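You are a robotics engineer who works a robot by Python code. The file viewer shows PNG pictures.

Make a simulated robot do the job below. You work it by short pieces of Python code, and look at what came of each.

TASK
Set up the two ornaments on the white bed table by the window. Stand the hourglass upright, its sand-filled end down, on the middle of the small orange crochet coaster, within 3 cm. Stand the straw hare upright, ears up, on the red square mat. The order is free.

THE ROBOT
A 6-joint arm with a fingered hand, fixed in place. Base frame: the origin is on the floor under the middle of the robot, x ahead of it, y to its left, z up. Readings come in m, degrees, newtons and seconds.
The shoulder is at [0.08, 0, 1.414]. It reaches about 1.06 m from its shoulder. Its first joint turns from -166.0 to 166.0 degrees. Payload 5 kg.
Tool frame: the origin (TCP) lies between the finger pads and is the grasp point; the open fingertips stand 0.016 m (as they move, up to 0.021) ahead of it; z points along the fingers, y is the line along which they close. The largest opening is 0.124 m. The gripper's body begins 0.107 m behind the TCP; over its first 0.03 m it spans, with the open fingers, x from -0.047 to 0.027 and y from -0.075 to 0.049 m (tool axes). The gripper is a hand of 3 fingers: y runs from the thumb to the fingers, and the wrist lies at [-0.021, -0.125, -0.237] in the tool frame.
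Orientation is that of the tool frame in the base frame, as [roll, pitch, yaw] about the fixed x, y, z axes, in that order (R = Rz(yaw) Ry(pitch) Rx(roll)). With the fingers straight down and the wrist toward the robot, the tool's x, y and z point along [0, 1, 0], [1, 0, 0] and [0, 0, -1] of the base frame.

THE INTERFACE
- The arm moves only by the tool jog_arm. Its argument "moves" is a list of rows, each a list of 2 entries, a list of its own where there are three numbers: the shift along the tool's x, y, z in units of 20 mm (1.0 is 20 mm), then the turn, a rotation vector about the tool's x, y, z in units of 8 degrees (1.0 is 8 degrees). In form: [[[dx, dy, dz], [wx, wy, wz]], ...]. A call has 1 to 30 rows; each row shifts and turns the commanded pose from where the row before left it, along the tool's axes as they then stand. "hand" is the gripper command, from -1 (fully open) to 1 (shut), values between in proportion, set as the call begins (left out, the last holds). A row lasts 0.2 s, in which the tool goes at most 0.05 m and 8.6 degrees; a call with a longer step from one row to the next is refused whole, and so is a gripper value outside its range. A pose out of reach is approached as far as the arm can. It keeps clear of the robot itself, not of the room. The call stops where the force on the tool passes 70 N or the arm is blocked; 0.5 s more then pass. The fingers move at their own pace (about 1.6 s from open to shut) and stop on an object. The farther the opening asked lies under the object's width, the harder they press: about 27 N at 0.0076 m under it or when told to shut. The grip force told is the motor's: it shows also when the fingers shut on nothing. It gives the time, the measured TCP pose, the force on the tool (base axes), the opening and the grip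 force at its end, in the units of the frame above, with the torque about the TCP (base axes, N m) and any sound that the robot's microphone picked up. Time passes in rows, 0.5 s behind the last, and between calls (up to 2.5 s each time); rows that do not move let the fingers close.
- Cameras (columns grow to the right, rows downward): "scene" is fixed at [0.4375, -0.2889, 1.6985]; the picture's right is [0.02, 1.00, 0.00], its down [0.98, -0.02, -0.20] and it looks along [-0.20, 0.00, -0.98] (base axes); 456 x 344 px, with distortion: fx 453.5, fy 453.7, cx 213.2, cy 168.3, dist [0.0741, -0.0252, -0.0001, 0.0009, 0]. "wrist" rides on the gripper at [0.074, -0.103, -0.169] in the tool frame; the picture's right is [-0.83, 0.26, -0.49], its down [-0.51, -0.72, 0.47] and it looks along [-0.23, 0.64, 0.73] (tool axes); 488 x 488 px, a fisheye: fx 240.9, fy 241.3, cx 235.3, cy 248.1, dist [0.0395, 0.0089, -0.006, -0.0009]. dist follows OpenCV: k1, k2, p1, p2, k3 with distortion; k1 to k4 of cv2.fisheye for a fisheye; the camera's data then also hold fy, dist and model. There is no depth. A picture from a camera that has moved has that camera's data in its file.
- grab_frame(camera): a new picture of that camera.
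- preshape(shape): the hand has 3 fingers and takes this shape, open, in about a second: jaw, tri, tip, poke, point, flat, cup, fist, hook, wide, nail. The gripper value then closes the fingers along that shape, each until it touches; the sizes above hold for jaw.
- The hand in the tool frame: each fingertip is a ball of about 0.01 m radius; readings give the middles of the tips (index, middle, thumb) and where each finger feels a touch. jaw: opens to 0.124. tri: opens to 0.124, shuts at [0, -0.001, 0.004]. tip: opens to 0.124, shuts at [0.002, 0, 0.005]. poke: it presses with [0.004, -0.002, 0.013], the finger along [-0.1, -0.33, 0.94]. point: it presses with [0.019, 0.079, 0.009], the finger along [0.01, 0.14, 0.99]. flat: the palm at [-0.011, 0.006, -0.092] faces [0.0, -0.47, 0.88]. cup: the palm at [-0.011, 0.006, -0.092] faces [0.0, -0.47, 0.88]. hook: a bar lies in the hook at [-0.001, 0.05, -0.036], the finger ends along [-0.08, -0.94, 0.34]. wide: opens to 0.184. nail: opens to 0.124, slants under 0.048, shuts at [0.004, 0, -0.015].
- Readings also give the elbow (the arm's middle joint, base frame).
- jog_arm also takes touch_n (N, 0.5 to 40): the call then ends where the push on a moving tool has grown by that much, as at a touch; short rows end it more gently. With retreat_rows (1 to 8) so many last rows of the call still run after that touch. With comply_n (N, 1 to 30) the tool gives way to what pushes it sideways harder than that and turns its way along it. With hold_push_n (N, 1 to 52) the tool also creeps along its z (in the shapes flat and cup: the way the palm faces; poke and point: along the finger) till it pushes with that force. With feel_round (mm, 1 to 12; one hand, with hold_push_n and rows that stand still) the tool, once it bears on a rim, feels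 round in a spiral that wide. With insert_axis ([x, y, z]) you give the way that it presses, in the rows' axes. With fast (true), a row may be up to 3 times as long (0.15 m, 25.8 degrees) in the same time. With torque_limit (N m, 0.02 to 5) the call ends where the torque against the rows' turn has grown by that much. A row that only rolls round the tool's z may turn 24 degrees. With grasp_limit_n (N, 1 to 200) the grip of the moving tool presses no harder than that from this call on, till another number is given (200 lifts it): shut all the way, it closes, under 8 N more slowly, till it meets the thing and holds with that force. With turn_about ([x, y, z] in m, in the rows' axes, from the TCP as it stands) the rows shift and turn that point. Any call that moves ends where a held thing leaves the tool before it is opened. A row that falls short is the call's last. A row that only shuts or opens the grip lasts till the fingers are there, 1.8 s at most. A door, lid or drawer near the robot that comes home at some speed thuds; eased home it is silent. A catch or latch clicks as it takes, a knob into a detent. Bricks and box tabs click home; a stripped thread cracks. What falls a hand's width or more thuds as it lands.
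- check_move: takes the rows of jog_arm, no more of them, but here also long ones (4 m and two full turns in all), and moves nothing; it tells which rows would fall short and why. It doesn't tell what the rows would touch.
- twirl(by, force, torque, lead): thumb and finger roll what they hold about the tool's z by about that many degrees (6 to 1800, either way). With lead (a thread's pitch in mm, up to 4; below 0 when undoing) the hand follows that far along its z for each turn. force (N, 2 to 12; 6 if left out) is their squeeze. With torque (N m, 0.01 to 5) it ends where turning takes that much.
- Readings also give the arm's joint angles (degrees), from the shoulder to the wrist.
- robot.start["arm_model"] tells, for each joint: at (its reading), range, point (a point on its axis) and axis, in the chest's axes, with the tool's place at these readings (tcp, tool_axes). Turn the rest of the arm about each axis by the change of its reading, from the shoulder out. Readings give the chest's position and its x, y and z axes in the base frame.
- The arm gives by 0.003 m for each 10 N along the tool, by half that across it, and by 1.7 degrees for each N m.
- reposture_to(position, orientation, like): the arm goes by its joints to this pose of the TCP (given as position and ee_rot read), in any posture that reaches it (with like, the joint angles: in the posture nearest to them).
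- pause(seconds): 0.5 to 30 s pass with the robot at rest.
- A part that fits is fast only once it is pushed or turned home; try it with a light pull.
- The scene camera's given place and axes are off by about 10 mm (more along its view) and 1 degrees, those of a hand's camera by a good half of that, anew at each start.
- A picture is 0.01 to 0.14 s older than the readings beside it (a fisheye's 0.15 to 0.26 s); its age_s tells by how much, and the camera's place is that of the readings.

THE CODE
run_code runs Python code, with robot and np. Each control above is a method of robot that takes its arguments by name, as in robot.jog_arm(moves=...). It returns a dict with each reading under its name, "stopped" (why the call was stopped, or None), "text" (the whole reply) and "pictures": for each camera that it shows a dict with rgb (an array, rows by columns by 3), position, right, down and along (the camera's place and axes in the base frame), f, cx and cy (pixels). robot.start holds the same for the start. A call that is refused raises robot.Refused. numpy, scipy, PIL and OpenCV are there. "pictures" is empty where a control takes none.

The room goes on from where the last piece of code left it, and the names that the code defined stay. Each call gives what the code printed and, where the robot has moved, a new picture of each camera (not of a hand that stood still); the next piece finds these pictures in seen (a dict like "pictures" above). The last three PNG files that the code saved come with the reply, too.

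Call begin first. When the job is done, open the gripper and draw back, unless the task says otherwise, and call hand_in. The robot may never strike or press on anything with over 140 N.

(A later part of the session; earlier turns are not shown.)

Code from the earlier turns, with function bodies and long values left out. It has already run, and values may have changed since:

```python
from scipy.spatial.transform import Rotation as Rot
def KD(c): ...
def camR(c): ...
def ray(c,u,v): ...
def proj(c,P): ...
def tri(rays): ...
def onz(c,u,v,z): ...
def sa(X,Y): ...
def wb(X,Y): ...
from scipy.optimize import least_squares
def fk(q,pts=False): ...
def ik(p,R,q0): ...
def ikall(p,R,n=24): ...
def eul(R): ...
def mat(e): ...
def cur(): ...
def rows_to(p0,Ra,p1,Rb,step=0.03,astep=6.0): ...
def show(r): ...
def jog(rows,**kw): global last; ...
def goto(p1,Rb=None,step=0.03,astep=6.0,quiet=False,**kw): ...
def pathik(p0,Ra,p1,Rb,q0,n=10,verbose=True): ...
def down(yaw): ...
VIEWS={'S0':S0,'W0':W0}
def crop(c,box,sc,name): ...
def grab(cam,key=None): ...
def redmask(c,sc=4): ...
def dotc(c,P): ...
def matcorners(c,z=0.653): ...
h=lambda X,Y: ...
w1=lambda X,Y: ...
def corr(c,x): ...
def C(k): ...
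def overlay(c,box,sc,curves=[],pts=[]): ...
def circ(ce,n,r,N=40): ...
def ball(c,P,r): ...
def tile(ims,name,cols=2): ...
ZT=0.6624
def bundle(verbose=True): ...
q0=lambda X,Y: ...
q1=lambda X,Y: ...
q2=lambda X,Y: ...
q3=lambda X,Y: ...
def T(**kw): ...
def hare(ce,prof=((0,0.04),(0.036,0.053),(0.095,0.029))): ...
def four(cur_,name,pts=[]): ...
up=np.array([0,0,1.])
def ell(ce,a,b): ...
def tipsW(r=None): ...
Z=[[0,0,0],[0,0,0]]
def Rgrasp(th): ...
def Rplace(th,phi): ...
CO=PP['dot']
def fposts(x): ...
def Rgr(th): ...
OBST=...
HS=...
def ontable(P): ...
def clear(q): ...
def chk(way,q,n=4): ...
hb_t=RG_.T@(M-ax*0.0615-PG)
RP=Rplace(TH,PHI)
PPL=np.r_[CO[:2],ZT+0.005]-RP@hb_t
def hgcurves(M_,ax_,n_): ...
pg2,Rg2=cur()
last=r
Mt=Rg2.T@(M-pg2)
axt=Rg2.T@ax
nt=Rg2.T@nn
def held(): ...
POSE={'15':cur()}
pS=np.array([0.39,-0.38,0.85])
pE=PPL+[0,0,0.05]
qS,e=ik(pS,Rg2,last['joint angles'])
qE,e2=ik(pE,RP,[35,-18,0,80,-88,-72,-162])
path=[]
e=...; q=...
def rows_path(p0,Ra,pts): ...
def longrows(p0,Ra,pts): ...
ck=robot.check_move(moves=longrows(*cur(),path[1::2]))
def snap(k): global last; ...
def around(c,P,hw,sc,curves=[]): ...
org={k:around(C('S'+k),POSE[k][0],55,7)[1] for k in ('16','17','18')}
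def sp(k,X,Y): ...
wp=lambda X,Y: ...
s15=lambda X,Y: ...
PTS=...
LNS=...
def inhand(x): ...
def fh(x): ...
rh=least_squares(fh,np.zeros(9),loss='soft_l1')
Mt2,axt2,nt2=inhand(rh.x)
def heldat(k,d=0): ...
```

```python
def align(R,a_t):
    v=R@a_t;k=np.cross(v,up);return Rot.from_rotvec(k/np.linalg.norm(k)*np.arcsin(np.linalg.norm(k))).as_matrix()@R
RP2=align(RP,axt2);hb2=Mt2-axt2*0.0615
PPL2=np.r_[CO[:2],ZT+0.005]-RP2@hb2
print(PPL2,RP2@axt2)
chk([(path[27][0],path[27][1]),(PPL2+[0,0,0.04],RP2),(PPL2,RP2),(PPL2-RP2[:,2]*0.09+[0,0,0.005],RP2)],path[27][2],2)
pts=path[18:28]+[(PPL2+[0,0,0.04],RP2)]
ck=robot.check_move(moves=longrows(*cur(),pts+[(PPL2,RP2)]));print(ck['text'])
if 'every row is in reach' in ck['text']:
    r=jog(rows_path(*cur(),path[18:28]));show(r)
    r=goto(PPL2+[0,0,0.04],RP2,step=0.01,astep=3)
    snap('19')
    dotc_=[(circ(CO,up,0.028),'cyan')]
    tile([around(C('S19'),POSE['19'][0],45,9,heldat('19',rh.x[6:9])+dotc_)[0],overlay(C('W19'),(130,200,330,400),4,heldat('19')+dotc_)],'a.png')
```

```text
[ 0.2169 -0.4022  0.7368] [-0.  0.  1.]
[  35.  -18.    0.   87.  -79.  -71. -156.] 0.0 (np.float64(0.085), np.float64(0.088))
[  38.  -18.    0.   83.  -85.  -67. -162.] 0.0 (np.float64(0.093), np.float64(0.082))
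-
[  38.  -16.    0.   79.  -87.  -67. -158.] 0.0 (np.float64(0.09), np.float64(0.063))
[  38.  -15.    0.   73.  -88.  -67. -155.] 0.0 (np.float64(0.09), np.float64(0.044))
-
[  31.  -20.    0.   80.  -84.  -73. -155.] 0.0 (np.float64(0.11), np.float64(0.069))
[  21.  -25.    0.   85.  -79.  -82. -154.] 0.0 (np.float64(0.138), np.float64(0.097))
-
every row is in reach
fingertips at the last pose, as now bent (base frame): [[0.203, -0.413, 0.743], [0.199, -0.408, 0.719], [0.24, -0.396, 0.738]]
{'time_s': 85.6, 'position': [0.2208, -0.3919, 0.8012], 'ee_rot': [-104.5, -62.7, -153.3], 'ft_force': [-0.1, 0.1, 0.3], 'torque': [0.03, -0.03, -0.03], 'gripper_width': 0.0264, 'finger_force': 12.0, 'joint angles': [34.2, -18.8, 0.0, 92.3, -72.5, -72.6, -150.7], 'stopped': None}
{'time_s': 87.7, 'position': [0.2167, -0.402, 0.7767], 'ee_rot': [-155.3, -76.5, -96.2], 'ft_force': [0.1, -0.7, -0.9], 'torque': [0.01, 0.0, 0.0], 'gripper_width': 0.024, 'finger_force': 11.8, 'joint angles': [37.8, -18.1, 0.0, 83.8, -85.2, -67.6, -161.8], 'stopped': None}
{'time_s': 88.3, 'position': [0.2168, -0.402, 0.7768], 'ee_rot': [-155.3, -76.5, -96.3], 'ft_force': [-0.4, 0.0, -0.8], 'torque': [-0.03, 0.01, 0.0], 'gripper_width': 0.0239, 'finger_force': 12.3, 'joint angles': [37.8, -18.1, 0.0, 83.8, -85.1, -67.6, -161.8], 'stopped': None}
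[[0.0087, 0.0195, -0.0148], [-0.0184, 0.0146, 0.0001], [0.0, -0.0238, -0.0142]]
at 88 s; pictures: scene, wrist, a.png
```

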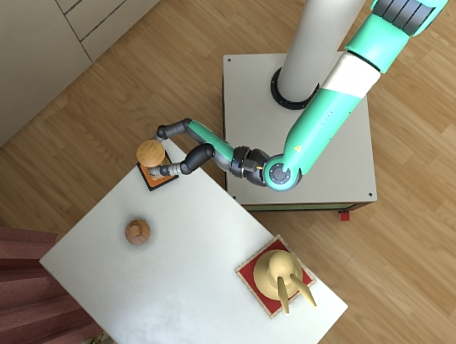

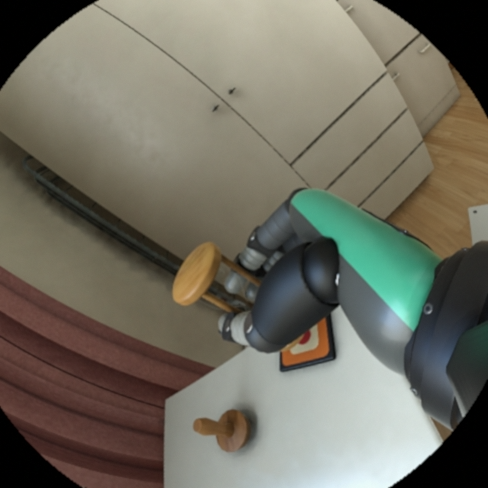

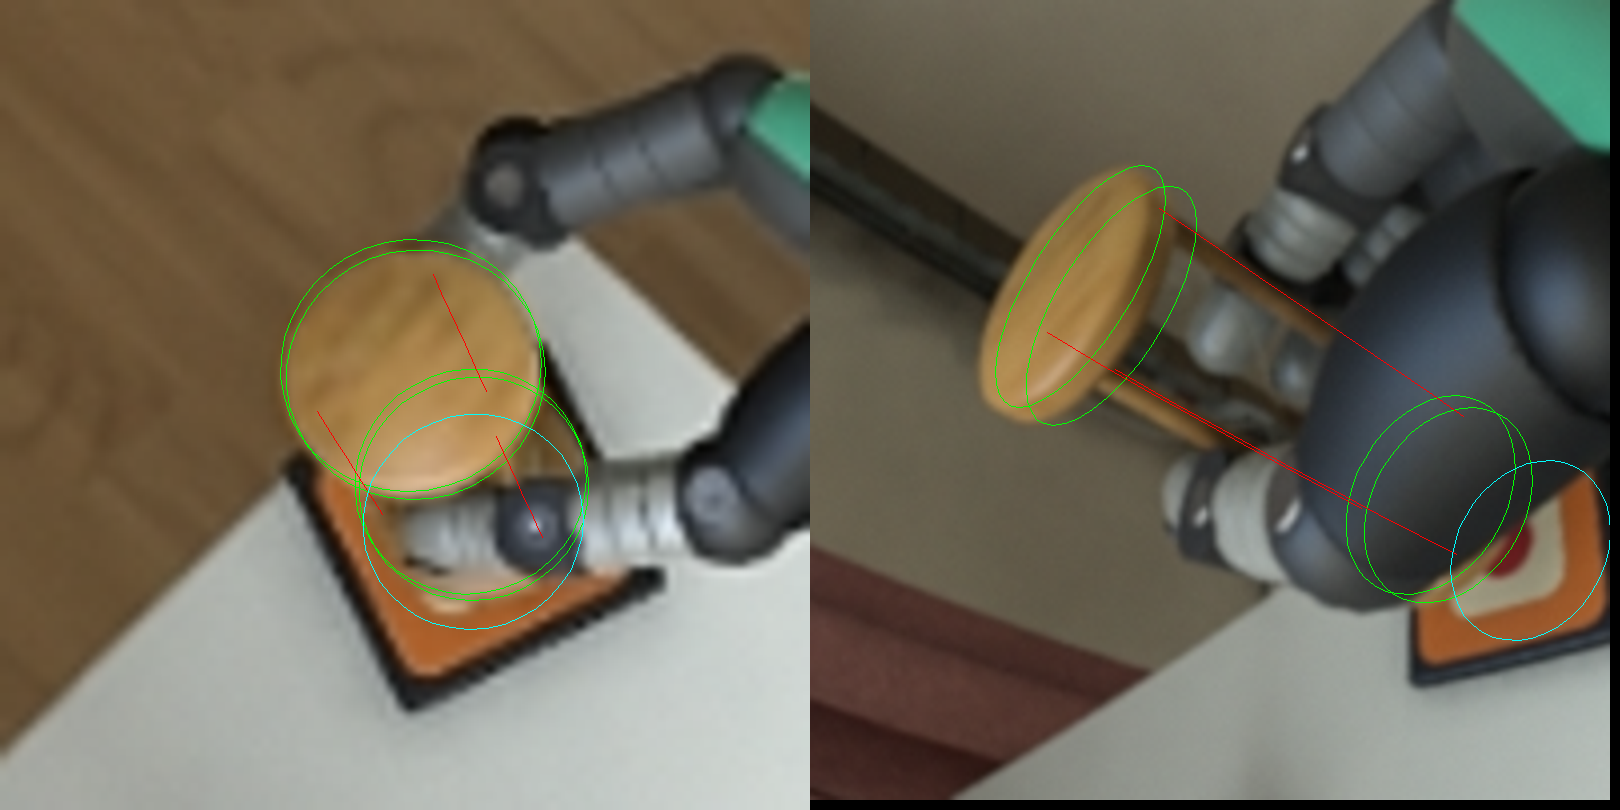

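```python
for k in ('15','16','17','18','19'):
    p,R=POSE[k];c=VIEWS['W'+k];print(k,R.T@(c['position']-p),R.T@c['along'],R.T@c['right'],proj(C('W'+k),p+R@(Mt2+axt2*0.057)))
def hz(k):
    p,R=POSE[k];return hgcurves(p+R@Mt2,R@axt2,R@nt2)
tile([overlay(C('W'+k),(160,230,310,370),5,hz(k)) for k in ('16','17','18','19')],'a.png')
```

```text
15 [ 0.0737 -0.1026 -0.1694] [-0.2304  0.6422  0.7311] [-0.8307  0.2617 -0.4915] [[197.3014 274.1215]]
16 [ 0.0752 -0.1035 -0.1698] [-0.2318  0.6412  0.7315] [-0.8294  0.2625 -0.4931] [[198.8464 273.9152]]
17 [ 0.0751 -0.1034 -0.1706] [-0.2326  0.6415  0.7309] [-0.8294  0.2616 -0.4937] [[198.1424 274.5135]]
18 [ 0.0728 -0.1045 -0.1705] [-0.2319  0.6417  0.731 ] [-0.83    0.2613 -0.4927] [[196.3979 272.1554]]
19 [ 0.0752 -0.1042 -0.1687] [-0.233   0.6404  0.7318] [-0.8299  0.2615 -0.493 ] [[199.6049 272.564 ]]
at 88 s; pictures: a.png
```

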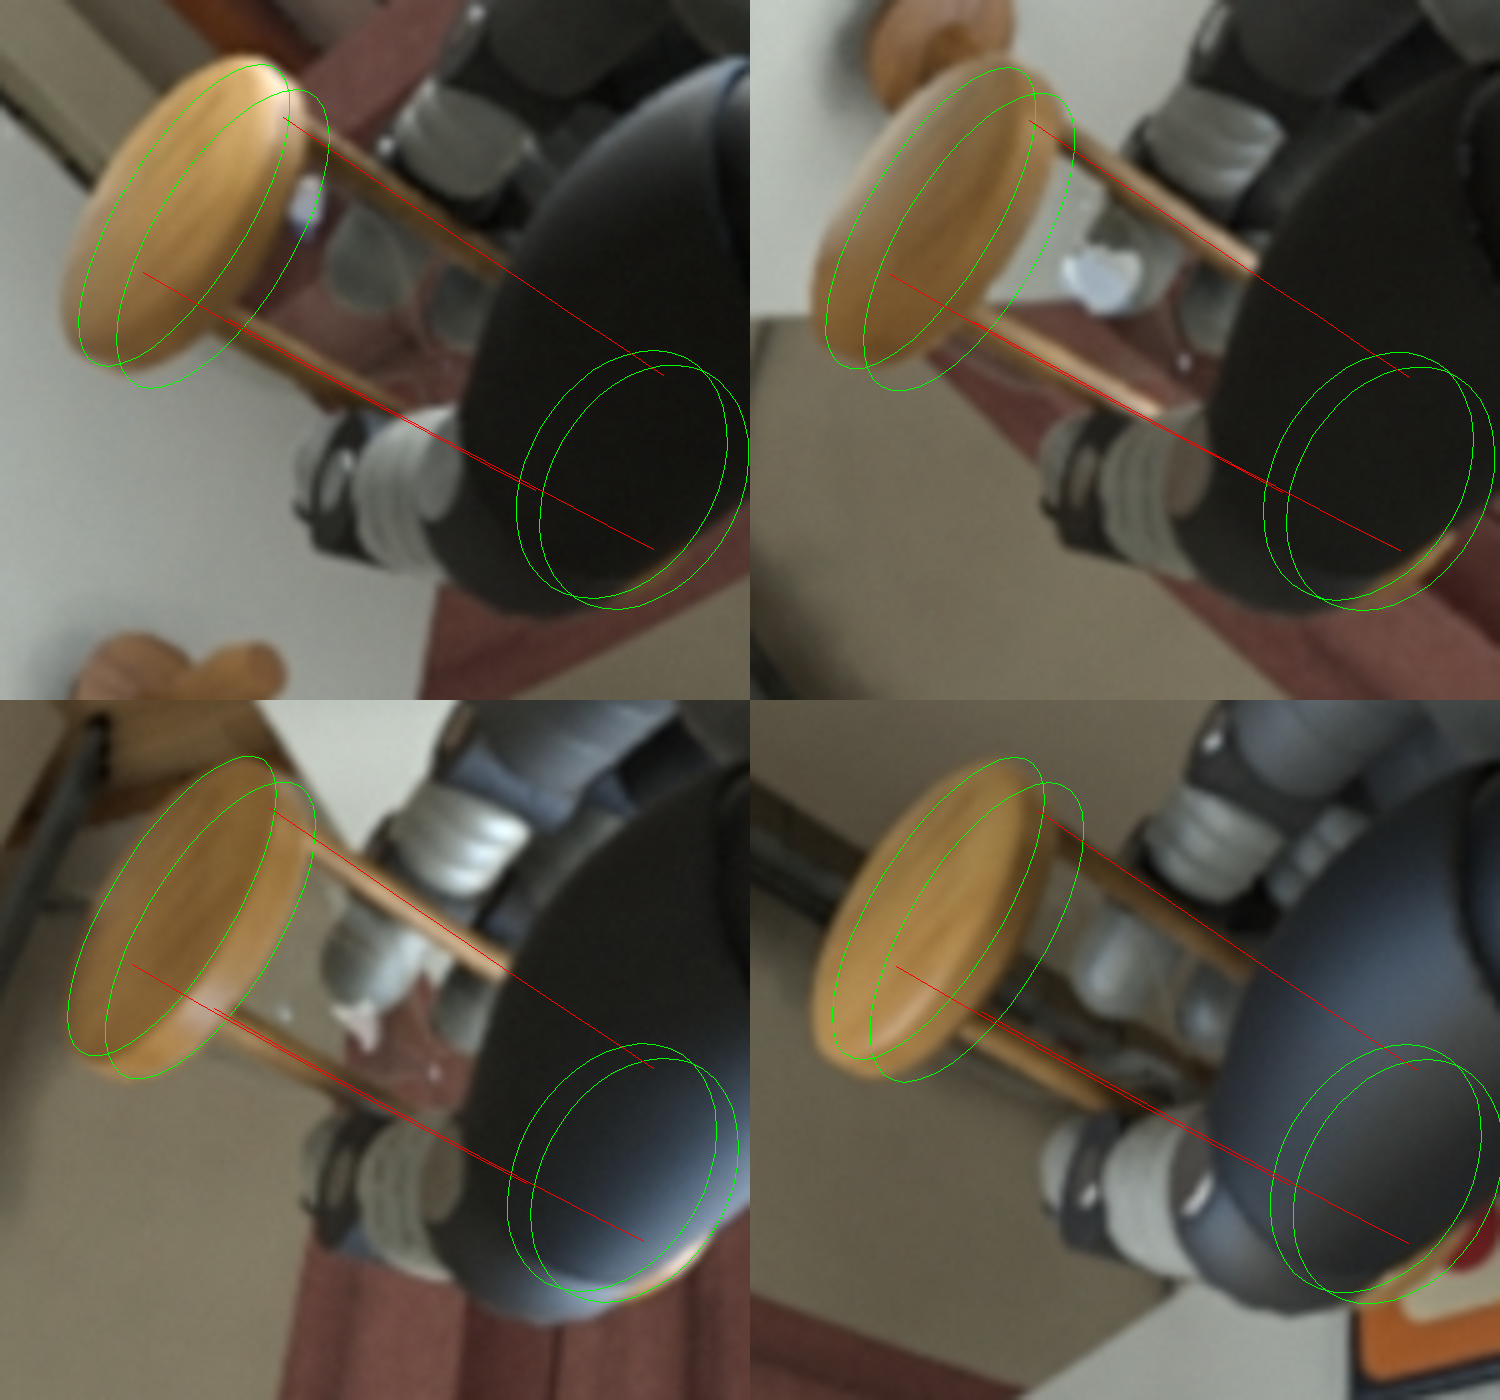

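```python
print(onz(C('W19'),130+(1500-810)/4-.5,200+545/4-.5,CO[2]),CO)
corr_=np.array([0.0005,-0.003,0])
r=goto(PPL2+corr_+[0,0,0.014],RP2,step=0.005,touch_n=2.5)
if not r['stopped']:
    r=goto(PPL2+corr_+[0,0,-0.008],RP2,step=0.001,touch_n=1.8)
r=robot.pause(seconds=1.0);last=r;print(r['text'])
snap('20')
tile([around(C('S20'),POSE['20'][0],45,9,heldat('20',rh.x[6:9])+dotc_)[0],overlay(C('W20'),(150,220,350,420),4,heldat('20')+dotc_)],'a.png')
```

```text
[ 0.2184 -0.4116  0.6665] [ 0.2178 -0.4014  0.6665]
{'time_s': 89.9, 'position': [0.2172, -0.4048, 0.7513], 'ee_rot': [-157.5, -76.1, -94.0], 'ft_force': [0.0, -0.9, -0.7], 'torque': [-0.01, 0.0, 0.0], 'gripper_width': 0.0239, 'finger_force': 11.9, 'joint angles': [38.5, -15.8, 0.0, 77.6, -86.8, -66.7, -158.2], 'stopped': None}
{'time_s': 94.0, 'position': [0.2179, -0.4058, 0.7365], 'ee_rot': [-155.8, -76.5, -95.5], 'ft_force': [0.4, 0.2, 0.3], 'torque': [-0.01, 0.0, 0.0], 'gripper_width': 0.0237, 'finger_force': 12.3, 'joint angles': [38.6, -14.6, 0.0, 73.7, -88.4, -66.2, -154.8], 'stopped': "stopped in row 18: the force on the tool changed by as much as was asked; the commanded pose now lies on the row's line, as far along as the tool got"}
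time_s: 95.0
position: [0.2179, -0.4058, 0.7365]
ee_rot: [-155.8, -76.5, -95.5]
ft_force: [0.3, 0.2, 0.4]
mean force: [-0.06, 0.1, 0.9]
torque: [0.02, 0.05, 0.02]
gripper_width: 0.0237
finger_force: 12.2
shape: jaw
fingertips: [[0.008, 0.0164, 0.0034], [-0.0153, 0.019, 0.0039], [0.0001, -0.0256, 0.0036]]
touch: [[0.0079, 0.0195, -0.0153], [-0.0196, 0.0134, 0.0023], [0.0011, -0.0239, -0.0144]]
joint angles: [38.6, -14.6, 0.0, 73.7, -88.4, -66.2, -154.8]
elbow: [0.0267, 0.0416, 1.001]
chest position: [-0.0014, 0.0003, 1.4145]
chest axes: [[1.0, 0.0, 0.0], [0.0, 1.0, 0.0], [0.0, 0.0, 1.0]]
{'time_s': 95.6, 'position': [0.2179, -0.4058, 0.7365], 'ee_rot': [-155.8, -76.5, -95.5], 'ft_force': [0.1, -0.5, 1.3], 'torque': [0.02, 0.01, 0.02], 'gripper_width': 0.0237, 'finger_force': 11.8, 'joint angles': [38.6, -14.6, 0.0, 73.7, -88.4, -66.2, -154.8], 'stopped': None}
[[0.0083, 0.0198, -0.0148], [-0.02, 0.0137, 0.0021], [-0.0001, -0.0239, -0.0137]]
at 96 s; pictures: scene, wrist, a.png
```

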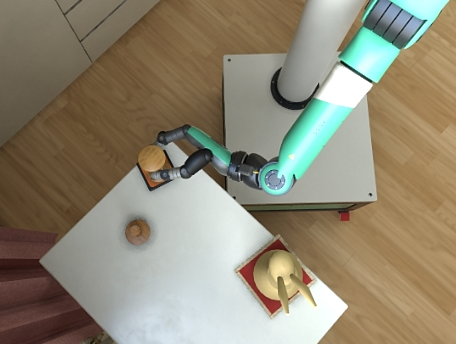

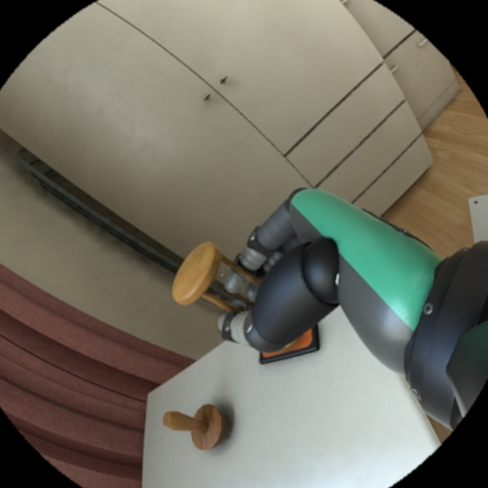

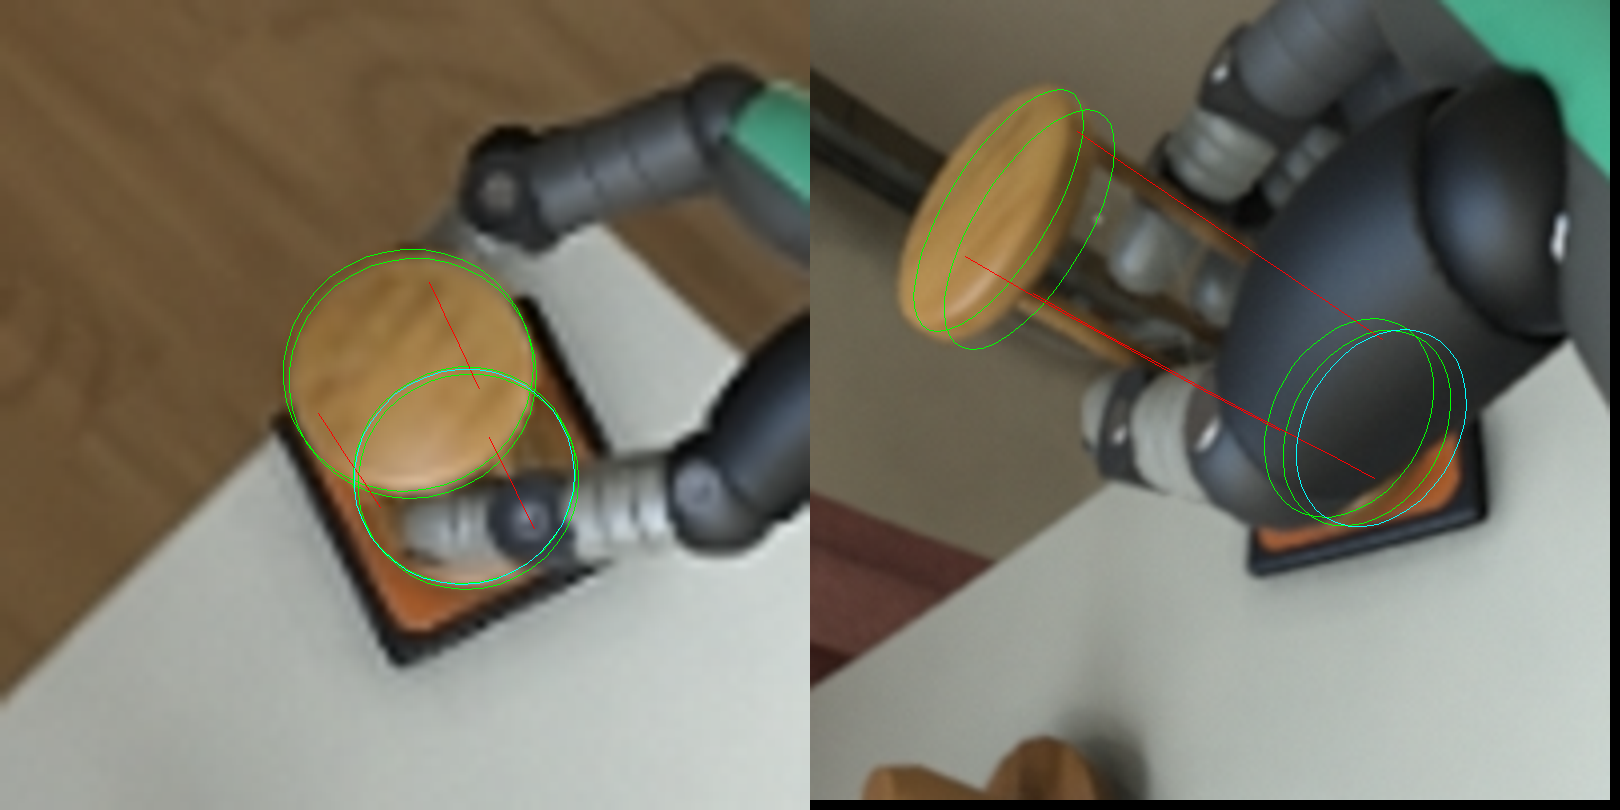

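```python
r=jog([Z]*3,hand=1.0,grasp_limit_n=4);show(r)
for hv in (0.52,0.40,0.2,-0.1,-0.6):
    r=jog([Z]*2,hand=hv);print(hv,r['gripper_width'],r['finger_force'],r.get('touch'),r.get('mean force'),[l for l in r['text'].split('\n') if 'sound' in l or 'heard' in l])
snap('21')
up_c=hgcurves(CO+[0,-0.002,0.0615],up,np.array([1.,0,0]))[:4]
tile([around(C('S21'),POSE['21'][0],45,9,up_c)[0],overlay(C('W21'),(150,220,350,420),4,up_c)],'a.png')
```

```text
{'time_s': 96.7, 'position': [0.218, -0.4059, 0.7365], 'ee_rot': [-155.8, -76.5, -95.5], 'ft_force': [-0.2, 0.9, -0.2], 'torque': [-0.02, -0.03, -0.01], 'gripper_width': 0.024, 'finger_force': 4.2, 'joint angles': [38.6, -14.6, 0.0, 73.6, -88.5, -66.2, -154.7], 'stopped': None}
0.52 0.0293 0.0 None [0.18, 0.11, 0.2] []
0.4 0.0364 0.1 None [-0.21, -0.04, -0.28] []
0.2 0.0473 0.0 None [-0.4, 0.02, 0.06] []
-0.1 0.0661 0.0 None [0.03, 0.06, -0.04] []
-0.6 0.0998 0.0 None [0.19, -0.1, -0.05] []
{'time_s': 102.3, 'position': [0.2179, -0.4059, 0.7364], 'ee_rot': [-155.4, -76.4, -95.9], 'ft_force': [0.4, -0.2, -1.1], 'torque': [-0.03, -0.02, -0.01], 'gripper_width': 0.0998, 'finger_force': 0.0, 'joint angles': [38.6, -14.6, 0.0, 73.7, -88.5, -66.2, -154.7], 'stopped': None}
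None
at 102 s; pictures: scene, wrist, a.png
```

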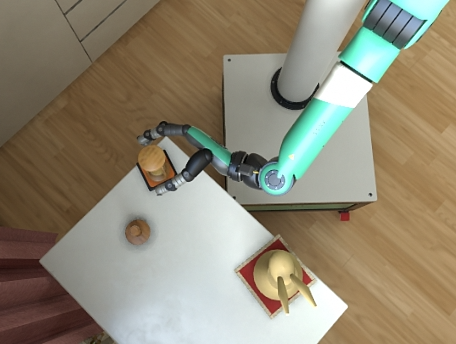

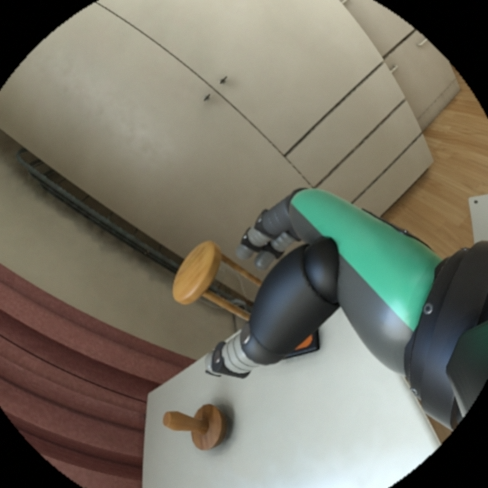

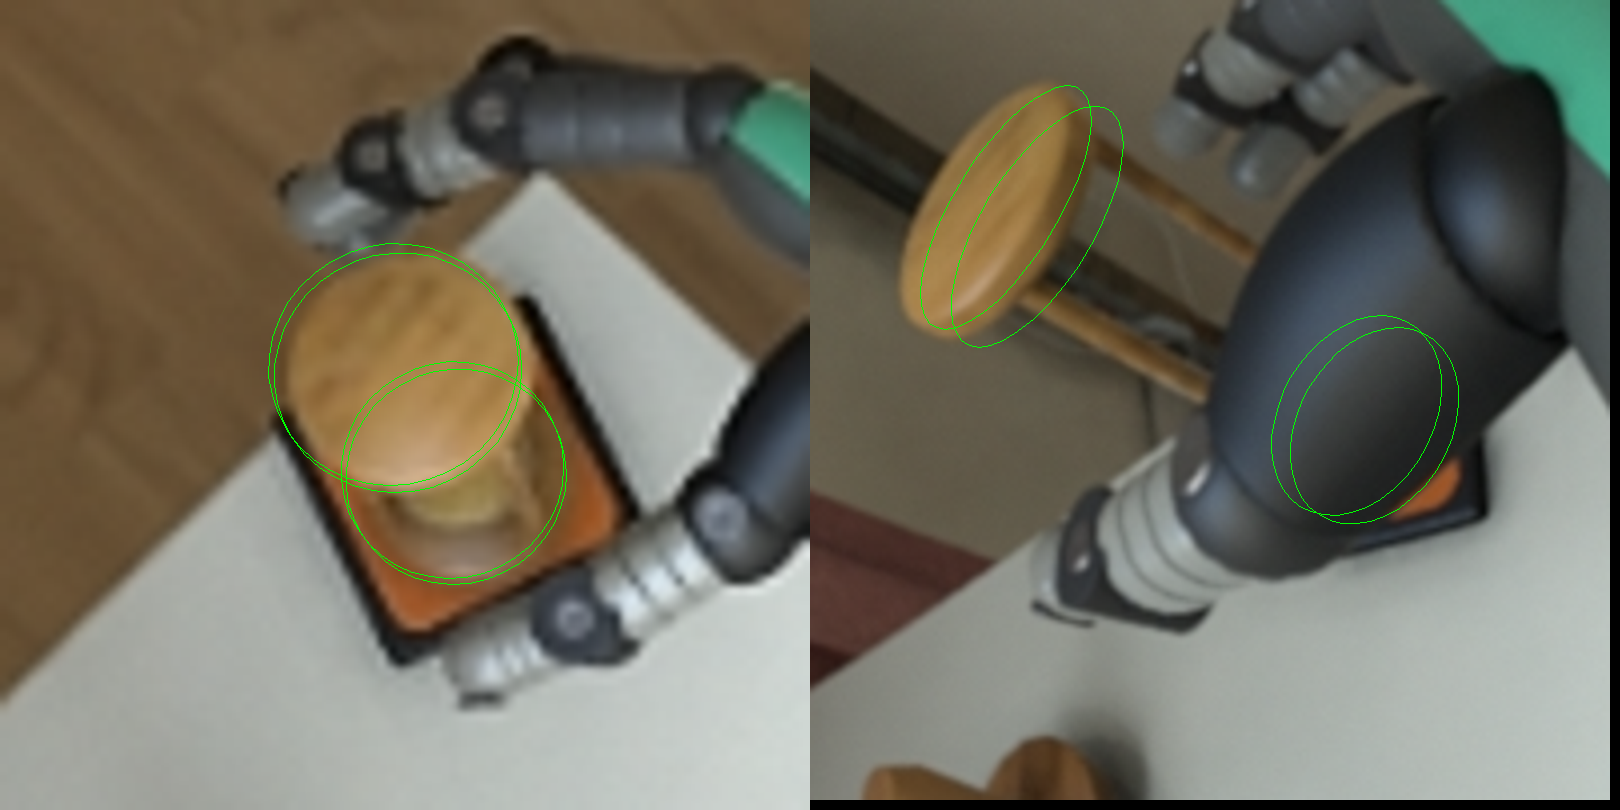

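```python
p,R=cur()
print(robot.check_move(moves=rows_to(p,R,p-R[:,2]*0.085,R,0.01))['text'])
r=goto(p-R[:,2]*0.085,R,step=0.008,touch_n=3)
snap('22')
tile([around(C('S22'),CO+[0,0,0.05],45,9)[0],around(C('W22'),CO+[0,0,0.06],90,4.5)[0]],'a.png')
p,R=cur();qn=np.array(last['joint angles'])
pF=np.array([0.30,-0.33,0.93]);RF=down(-40);qF,e=ik(pF,RF,[55,-15,0,130,10,-80,-15]);print(qF,e)
OB2=[(CO+[0,0,z],0.032) for z in (0.02,0.06,0.11)]
OBST+=OB2
HS+=[([0,-0.062,0.0],0.016),([0,0.062,0.0],0.025)]
path2=[];q=qn
for u in np.linspace(0,1,33)[1:]:
    Ru=fk(qn+(qF-qn)*u)[1];pu=p+(pF-p)*np.array([u,u,1-(1-u)**2.5])
    q,e=ik(pu,Ru,q);path2.append((pu,Ru,q))
    if len(path2)%3==0 or len(path2)<3: print(q.round(0),round(e,4),pu,clear(q))
```

```text
would fall short: row 6, 7, 8, 9 (row 6: the arm would meet the robot's body; short by 0.009 m and 0.0 degrees; no clear posture reaches the last pose from here; it does with the tool turned by [0.0, -3.0, 15.0] degrees about the base axes)
fingertips at the last pose, as now bent (base frame): [[0.135, -0.352, 0.756], [0.136, -0.346, 0.733], [0.249, -0.312, 0.76]]
{'time_s': 104.7, 'position': [0.2013, -0.3629, 0.7464], 'ee_rot': [-155.4, -76.4, -95.9], 'ft_force': [0.5, 0.0, -0.5], 'torque': [0.02, -0.03, -0.01], 'gripper_width': 0.0999, 'finger_force': 0.1, 'joint angles': [31.6, -20.0, 0.0, 79.4, -84.8, -72.3, -154.8], 'stopped': None}
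{'time_s': 105.3, 'position': [0.2014, -0.363, 0.7464], 'ee_rot': [-155.4, -76.4, -95.9], 'ft_force': [-0.1, -0.4, 0.3], 'torque': [0.02, 0.0, 0.03], 'gripper_width': 0.0999, 'finger_force': 0.0, 'joint angles': [31.6, -20.0, 0.0, 79.4, -84.8, -72.2, -154.7], 'stopped': None}
None
[ 67.1684 -11.0918   0.     134.1636  15.9596 -89.2639 -22.4991] 4.877477388677608e-16
[  30.  -19.    0.   82.  -80.  -76. -152.] 0.0 [ 0.2045 -0.362   0.7604] (np.float64(0.022), np.float64(0.06))
[  28.  -19.    0.   85.  -76.  -79. -148.] 0.0 [ 0.2076 -0.3609  0.7738] (np.float64(0.021), np.float64(0.067))
[  27.  -18.    0.   88.  -72.  -82. -145.] 0.0 [ 0.2106 -0.3599  0.7865] (np.float64(0.017), np.float64(0.073))
[  27.  -15.    0.   96.  -63.  -90. -133.] 0.0 [ 0.2199 -0.3568  0.8207] (np.float64(0.007), np.float64(0.09))
[  28.  -12.    0.  102.  -55.  -96. -120.] 0.0 [ 0.2291 -0.3537  0.8496] (np.float64(0.005), np.float64(0.107))
[  30.   -9.    0.  108.  -47. -100. -107.] 0.0 [ 0.2384 -0.3506  0.8733] (np.float64(0.017), np.float64(0.125))
[  34.   -6.    0.  114.  -40. -104.  -93.] 0.0 [ 0.2476 -0.3475  0.8922] (np.float64(0.038), np.float64(0.145))
[  38.   -4.    0.  119.  -32. -106.  -79.] 0.0 [ 0.2569 -0.3444  0.9068] (np.float64(0.063), np.float64(0.166))
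[  43.   -3.    0.  124.  -23. -106.  -65.] 0.0 [ 0.2661 -0.3413  0.9173] (np.float64(0.088), np.float64(0.187))
[  49.   -4.    0.  129.  -13. -104.  -51.] 0.0 [ 0.2753 -0.3382  0.9243] (np.float64(0.11), np.float64(0.207))
[  55.   -6.    0.  132.   -3. -100.  -38.] 0.0 [ 0.2846 -0.3352  0.9282] (np.float64(0.128), np.float64(0.224))
[ 62.  -9.   0. 134.   8. -94. -28.] 0.0 [ 0.2938 -0.3321  0.9298] (np.float64(0.14), np.float64(0.236))
at 105 s; pictures: scene, wrist, a.png
```

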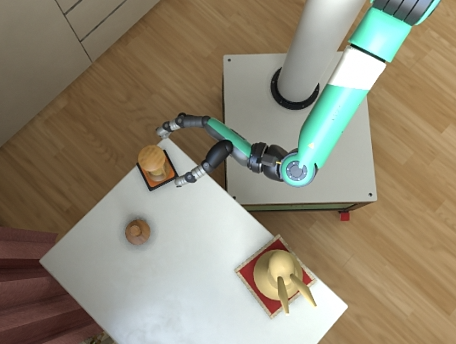

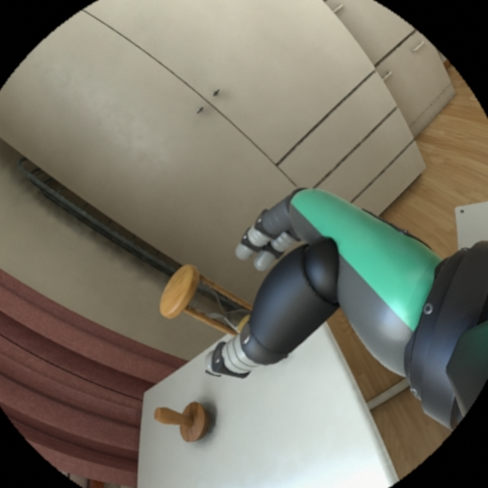

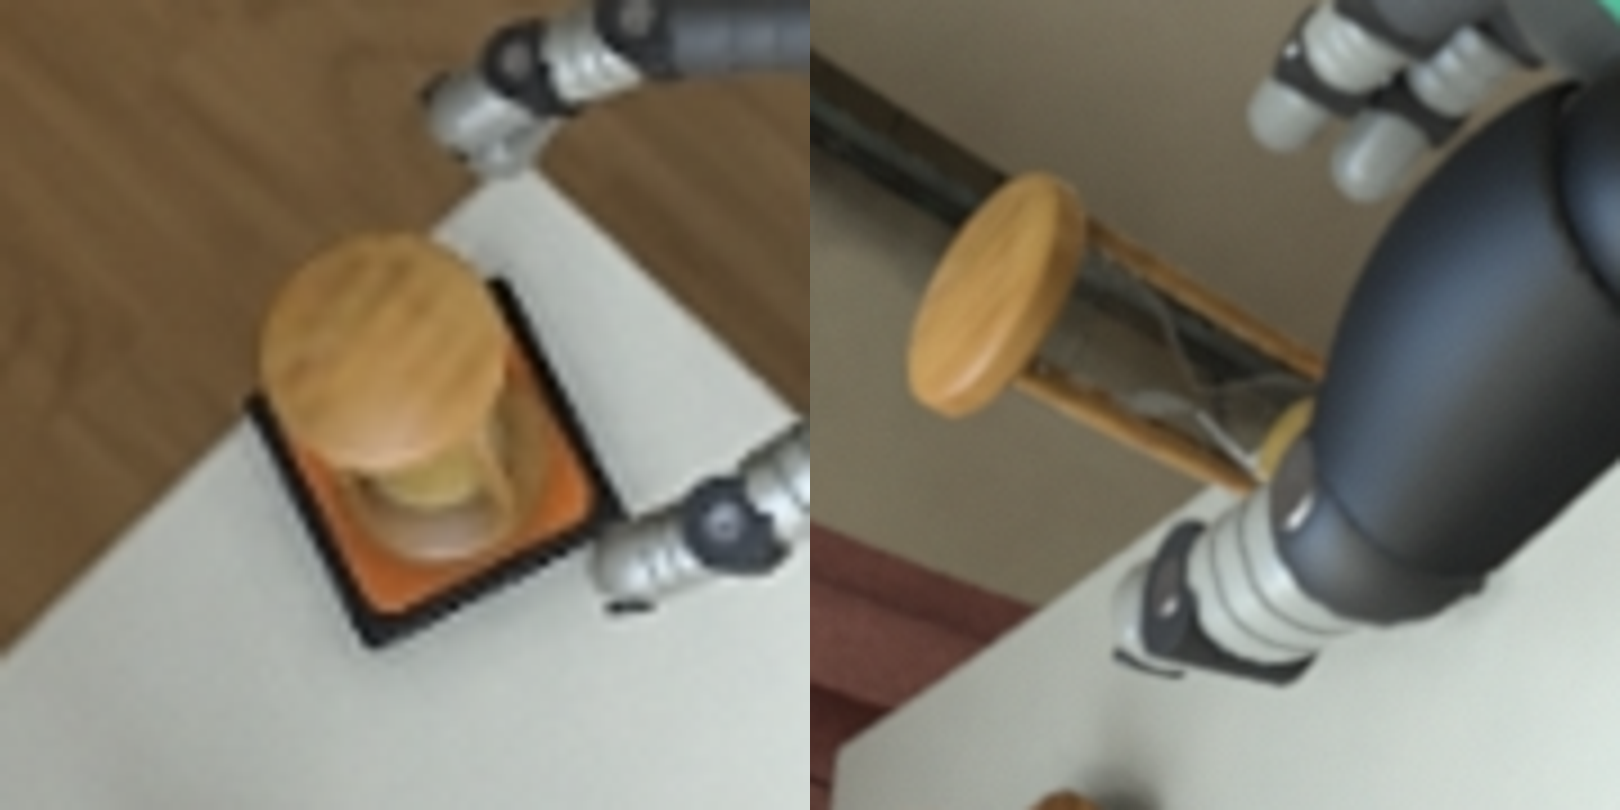

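```python
print(r['text'][-500:])
p,R=cur();qn=np.array(last['joint angles'])
def rz(d): return Rot.from_euler('z',d,degrees=True).as_matrix()
for dp,dy in [((0.0,0.0,0.06),-6),((0.005,0.005,0.11),-12),((0.01,0.01,0.11),-15)]:
    print(dp,dy);chk([(p,R),(p+dp,rz(dy)@R)],qn,3)
    print(robot.check_move(moves=rows_to(p,R,p+dp,rz(dy)@R,0.015))['text'])
```

```text
: 0.1
shape: jaw
fingertips: [[0.0079, 0.0591, 0.0052], [-0.0153, 0.0586, 0.0057], [-0.0001, -0.0606, 0.0038]]
joint angles: [31.6, -20.0, 0.0, 79.4, -84.8, -72.3, -154.8]
elbow: [-0.0088, 0.0557, 1.0103]
out of reach, approached as far as the arm can: row 7 (row 7: the arm would meet the robot's body; short by 0.008 m and 0.0 degrees)
joints allow a turn about the tool's z of: [80.0, -70.0]
chest position: [-0.0014, 0.0003, 1.4145]
chest axes: [[1.0, 0.0, 0.0], [0.0, 1.0, 0.0], [0.0, 0.0, 1.0]]
(0.0, 0.0, 0.06) -6
[  30.  -20.    0.   83.  -82.  -75. -158.] 0.0 (np.float64(0.022), np.float64(0.073))
[  30.  -21.    0.   87.  -80.  -78. -161.] 0.0 (np.float64(0.023), np.float64(0.093))
[  29.  -21.    0.   91.  -79.  -81. -164.] 0.0 (np.float64(0.027), np.float64(0.113))
-
would fall short: row 1, 2, 3, 4, 5 (row 1: the arm would meet the robot's body; short by 0.012 m and 1.0 degrees; no clear posture reaches the last pose from here; it does with the tool turned by [-1.0, -3.0, 15.0] degrees about the base axes)
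fingertips at the last pose, as now bent (base frame): [[0.146, -0.382, 0.808], [0.147, -0.376, 0.784], [0.263, -0.354, 0.812]]
(0.005, 0.005, 0.11) -12
[  29.  -21.    0.   86.  -80.  -79. -160.] 0.0 (np.float64(0.022), np.float64(0.09))
[  27.  -21.    0.   93.  -78.  -85. -166.] 0.0 (np.float64(0.031), np.float64(0.126))
[  26.  -20.    0.   98.  -76.  -92. -171.] 0.0 (np.float64(0.053), np.float64(0.163))
-
would fall short: row 1, 2, 3, 4, 5, 6, 7, 8 (row 1: the arm would meet the robot's body; short by 0.014 m and 2.0 degrees; no clear posture reaches the last pose from here; it does with the tool turned by [-11.0, -3.0, 9.0] degrees about the base axes)
fingertips at the last pose, as now bent (base frame): [[0.149, -0.371, 0.857], [0.151, -0.365, 0.834], [0.268, -0.355, 0.862]]
(0.01, 0.01, 0.11) -15
[  28.  -20.    0.   86.  -80.  -81. -160.] 0.0 (np.float64(0.021), np.float64(0.09))
[  26.  -19.    0.   92.  -77.  -89. -165.] 0.0 (np.float64(0.031), np.float64(0.126))
[  25.  -18.    0.   97.  -75.  -96. -170.] 0.0 (np.float64(0.053), np.float64(0.163))
-
would fall short: row 1, 2, 3, 4, 5, 6, 7, 8 (row 1: the arm would meet the robot's body; short by 0.014 m and 2.0 degrees; no clear posture reaches the last pose from here; it does with the tool turned by [-11.0, -3.0, 9.0] degrees about the base axes)
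fingertips at the last pose, as now bent (base frame): [[0.154, -0.363, 0.857], [0.156, -0.358, 0.834], [0.273, -0.353, 0.861]]
at 105 s; pictures: scene, wrist
```

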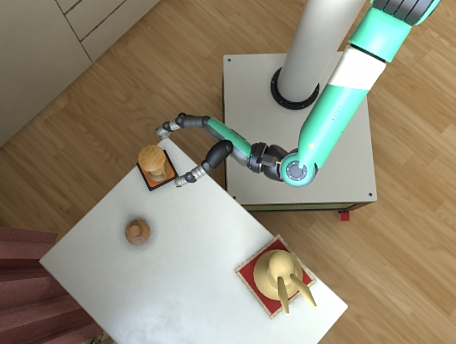

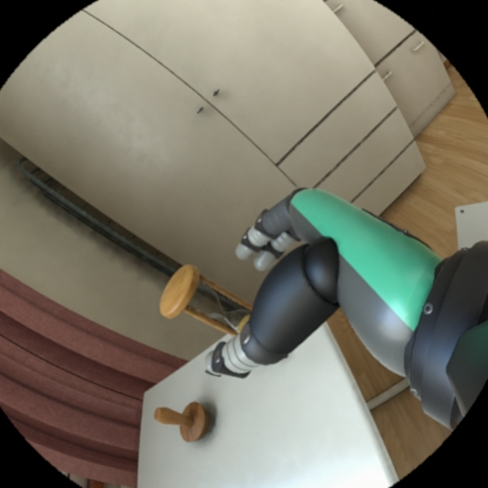

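```python
def clear2(q):
    pp,RR,P=fk(q,True);S=[(pp+RR@np.array(c),r_) for c,r_ in HS]+[(P[5],0.06),(P[6],0.055)]+[(P[4]+(P[5]-P[4])*u,0.05) for u in (0,.3,.6)]
    f=lambda O:round(float(min(np.linalg.norm(c-o)-r_-ro for c,r_ in S for o,ro in O)),3)
    return 'hare',f(OBST[:9]),'hourglass',f(OB2),'elbow x',round(float(P[3][0]),3)
clear=clear2
w=[(p,R),(p+[0.008,0.004,0.008],rz(-9)@R),(p+[0.016,0.008,0.05],rz(-15)@R),(p+[0.025,0.005,0.10],Rot.from_rotvec(rz(-18)@R[:,2]*np.radians(6)).as_matrix()@rz(-18)@R)]
chk(w,qn,3)
print(robot.check_move(moves=rows_path(p,R,w[1:]))['text'])
```

```text
[  29.  -18.    0.   79.  -82.  -77. -155.] 0.0 ('hare', 0.095, 'hourglass', 0.022, 'elbow x', -0.002)
[  28.  -17.    0.   78.  -80.  -81. -155.] 0.0 ('hare', 0.079, 'hourglass', 0.022, 'elbow x', 0.007)
[  27.  -15.    0.   77.  -78.  -85. -156.] 0.0 ('hare', 0.063, 'hourglass', 0.023, 'elbow x', 0.017)
-
[  26.  -15.    0.   79.  -76.  -88. -158.] 0.0 ('hare', 0.053, 'hourglass', 0.02, 'elbow x', 0.018)
[  25.  -14.    0.   82.  -75.  -91. -159.] 0.0 ('hare', 0.046, 'hourglass', 0.019, 'elbow x', 0.021)
[  24.  -14.    0.   84.  -74.  -94. -161.] 0.0 ('hare', 0.04, 'hourglass', 0.02, 'elbow x', 0.024)
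-
[  25.  -14.    0.   87.  -73.  -95. -163.] 0.0 ('hare', 0.043, 'hourglass', 0.022, 'elbow x', 0.023)
[  25.  -14.    0.   91.  -72.  -97. -164.] 0.0 ('hare', 0.049, 'hourglass', 0.026, 'elbow x', 0.023)
[  25.  -14.    0.   94.  -71.  -98. -165.] 0.0 ('hare', 0.059, 'hourglass', 0.033, 'elbow x', 0.024)
-
every row is in reach
fingertips at the last pose, as now bent (base frame): [[0.168, -0.363, 0.841], [0.173, -0.358, 0.818], [0.287, -0.363, 0.858]]
at 105 s; pictures: scene, wrist
```

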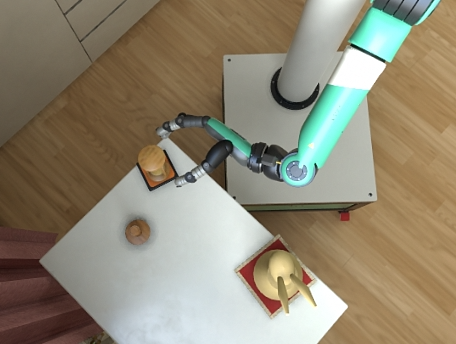

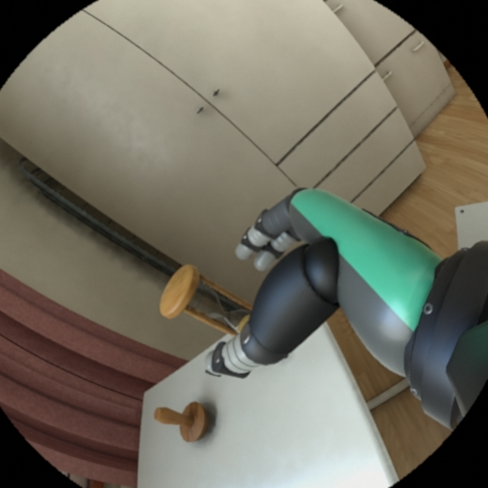

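```python
w=[(p,R),(p+[0.004,0.004,0.008],rz(-8)@R),(p+[0.010,0.007,0.05],rz(-13)@R),(p+[0.02,0.004,0.105],Rot.from_rotvec(rz(-15)@R[:,2]*np.radians(6)).as_matrix()@rz(-15)@R)]
chk(w,qn,2)
rows=[]
for a,b in zip(w[:-1],w[1:]): rows+=rows_to(*a,*b,0.008,2)
ck=robot.check_move(moves=rows);print(ck['text'])
if 'every row is in reach' in ck['text']:
    r=jog([Z]*2,hand=-1)
    r=jog(rows,touch_n=3);print(r['text'])
    snap('23')
    p,R=cur();qn=np.array(last['joint angles'])
    pF=np.array([0.30,-0.33,0.96]);RF=down(-60);qF,e=ik(pF,RF,[45,-10,0,135,-10,-90,10]);print(qF,e)
    path2=[];q=qn
    for u in np.linspace(0,1,31)[1:]:
        Ru=fk(qn+(qF-qn)*u)[1];pu=p+(pF-p)*np.array([1-(1-u)**2,u,1-(1-u)**3])
        q,e=ik(pu,Ru,q);path2.append((pu,Ru,q))
        if len(path2)%3==0 or len(path2)<3: print(q.round(0),round(e,4),pu,clear(q))
    print(robot.check_move(moves=longrows(p,R,path2))['text'])
```

```text
[  29.  -18.    0.   79.  -81.  -78. -155.] 0.0 ('hare', 0.091, 'hourglass', 0.023, 'elbow x', -0.0)
[  27.  -16.    0.   78.  -78.  -83. -156.] 0.0 ('hare', 0.071, 'hourglass', 0.026, 'elbow x', 0.011)
-
[  26.  -16.    0.   82.  -77.  -87. -159.] 0.0 ('hare', 0.061, 'hourglass', 0.022, 'elbow x', 0.011)
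[  25.  -16.    0.   85.  -75.  -91. -162.] 0.0 ('hare', 0.053, 'hourglass', 0.023, 'elbow x', 0.012)
-
[  25.  -16.    0.   91.  -74.  -93. -164.] 0.0 ('hare', 0.06, 'hourglass', 0.027, 'elbow x', 0.008)
[  25.  -16.    0.   97.  -72.  -95. -167.] 0.0 ('hare', 0.075, 'hourglass', 0.037, 'elbow x', 0.008)
-
would fall short: row 7, 8, 9, 10, 11, 12, 13, 14, 15, 16, 17 (row 7: the arm would meet the robot's body; short by 0.006 m and 1.0 degrees; another posture of the arm reaches the last pose)
fingertips at the last pose, as now bent (base frame): [[0.163, -0.368, 0.846], [0.168, -0.362, 0.823], [0.282, -0.361, 0.863]]
at 105 s; pictures: scene, wrist
```

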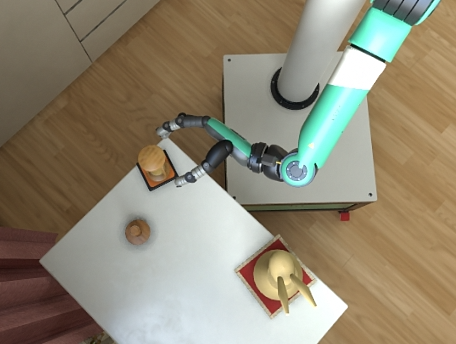

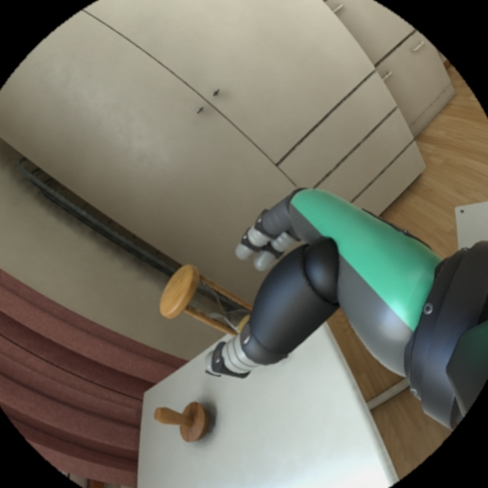

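```python
w=[(p,R),(p+[0.008,0.004,0.008],rz(-9)@R),(p+[0.016,0.008,0.05],rz(-15)@R),(p+[0.025,0.005,0.105],Rot.from_rotvec(rz(-18)@R[:,2]*np.radians(6)).as_matrix()@rz(-18)@R)]
rows=[]
for a,b in zip(w[:-1],w[1:]): rows+=rows_to(*a,*b,0.008,2)
ck=robot.check_move(moves=rows);print(ck['text'])
if 'every row is in reach' in ck['text']:
    r=jog([Z]*2,hand=-1)
    r=jog(rows,touch_n=3);print(r['text'])
    snap('23')
    p,R=cur();qn=np.array(last['joint angles'])
    pF=np.array([0.33,-0.35,0.96]);RF=down(-60);qF,e=ik(pF,RF,[45,-10,0,135,-10,-90,10]);print(qF,e)
    path2=[];q=qn
    for u in np.linspace(0,1,31)[1:]:
        Ru=fk(qn+(qF-qn)*u)[1];pu=p+(pF-p)*np.array([1-(1-u)**2,u,1-(1-u)**3])
        q,e=ik(pu,Ru,q);path2.append((pu,Ru,q))
        if len(path2)%3==0 or len(path2)<3: print(q.round(0),round(e,4),pu,clear(q))
    print(robot.check_move(moves=longrows(p,R,path2))['text'])
```

```text
every row is in reach
fingertips at the last pose, as now bent (base frame): [[0.168, -0.363, 0.846], [0.173, -0.358, 0.823], [0.288, -0.363, 0.863]]
time_s: 107.7
position: [0.2014, -0.363, 0.7464]
ee_rot: [-155.4, -76.4, -95.9]
ft_force: [-0.1, -0.5, 0.7]
torque: [-0.04, -0.02, 0.01]
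gripper_width: 0.1218
finger_force: 0.0
shape: jaw
fingertips: [[0.0094, 0.0708, 0.0037], [-0.0155, 0.0716, 0.0045], [-0.0001, -0.0719, 0.0019]]
joint angles: [31.6, -20.0, 0.0, 79.4, -84.8, -72.2, -154.7]
elbow: [-0.0088, 0.0557, 1.0103]
out of reach, approached as far as the arm can: row 6 (row 6: the arm would meet the robot's body; short by 0.007 m and 1.0 degrees)
joints allow a turn about the tool's z of: [0.0, -70.0]
chest position: [-0.0014, 0.0003, 1.4145]
chest axes: [[1.0, 0.0, 0.0], [0.0, 1.0, 0.0], [0.0, 0.0, 1.0]]
{'time_s': 108.3, 'position': [0.2014, -0.363, 0.7464], 'ee_rot': [-155.4, -76.4, -95.9], 'ft_force': [0.0, 0.3, -0.1], 'torque': [-0.02, -0.02, 0.0], 'gripper_width': 0.1218, 'finger_force': 0.1, 'joint angles': [31.6, -20.0, 0.0, 79.4, -84.8, -72.2, -154.7], 'stopped': None}
None
[ 55.9871  -6.3722   0.     135.1492  -2.405  -91.8433   3.1296] 4.271768416536272e-16
[  29.  -19.    0.   83.  -80.  -76. -151.] 0.0 [ 0.2098 -0.3626  0.7671] ('hare', 0.092, 'hourglass', 0.017, 'elbow x', -0.009)
[  27.  -19.    0.   86.  -76.  -80. -147.] 0.0 [ 0.218  -0.3621  0.7863] ('hare', 0.077, 'hourglass', 0.007, 'elbow x', -0.005)
[  26.  -17.    0.   89.  -73.  -83. -142.] 0.0 [ 0.2258 -0.3617  0.8043] ('hare', 0.066, 'hourglass', -0.001, 'elbow x', 0.001)
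[  24.  -13.    0.   96.  -65.  -91. -127.] 0.0 [ 0.2477 -0.3604  0.8506] ('hare', 0.066, 'hourglass', -0.007, 'elbow x', 0.028)
[  24.   -8.    0.  102.  -59.  -97. -111.] 0.0 [ 0.267  -0.3591  0.8867] ('hare', 0.09, 'hourglass', 0.017, 'elbow x', 0.062)
[  26.   -3.    0.  106.  -53. -102.  -95.] 0.0 [ 0.2837 -0.3578  0.9139] ('hare', 0.109, 'hourglass', 0.054, 'elbow x', 0.094)
[  29.    1.    0.  111.  -47. -105.  -78.] 0.0 [ 0.2979 -0.3565  0.9333] ('hare', 0.14, 'hourglass', 0.091, 'elbow x', 0.118)
[  32.    3.    0.  116.  -40. -106.  -61.] 0.0 [ 0.3094 -0.3552  0.9463] ('hare', 0.166, 'hourglass', 0.124, 'elbow x', 0.13)
[  37.    3.    0.  122.  -33. -106.  -43.] 0.0 [ 0.3184 -0.3539  0.9542] ('hare', 0.2, 'hourglass', 0.149, 'elbow x', 0.13)
[  42.    2.    0.  127.  -24. -104.  -26.] 0.0 [ 0.3249 -0.3526  0.9583] ('hare', 0.234, 'hourglass', 0.166, 'elbow x', 0.118)
[ 48.  -2.   0. 132. -14. -99. -10.] 0.0 [ 0.3287 -0.3513  0.9598] ('hare', 0.235, 'hourglass', 0.175, 'elbow x', 0.097)
[ 56.  -6.   0. 135.  -2. -92.   3.] 0.0 [ 0.33 -0.35  0.96] ('hare', 0.221, 'hourglass', 0.176, 'elbow x', 0.075)
would fall short: row 1, 2, 3, 4, 5, 6, 7, 8, 9, 10, 11, 12, 13, 14, 15, 16, 17, 18, 19, 20 (row 1: the arm would meet the robot's body; short by 0.023 m and 8.0 degrees; another posture of the arm reaches the last pose)
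fingertips at the last pose, as now bent (base frame): [[0.374, -0.407, 0.957], [0.353, -0.421, 0.956], [0.295, -0.288, 0.959]]
at 108 s; pictures: scene, wrist
```

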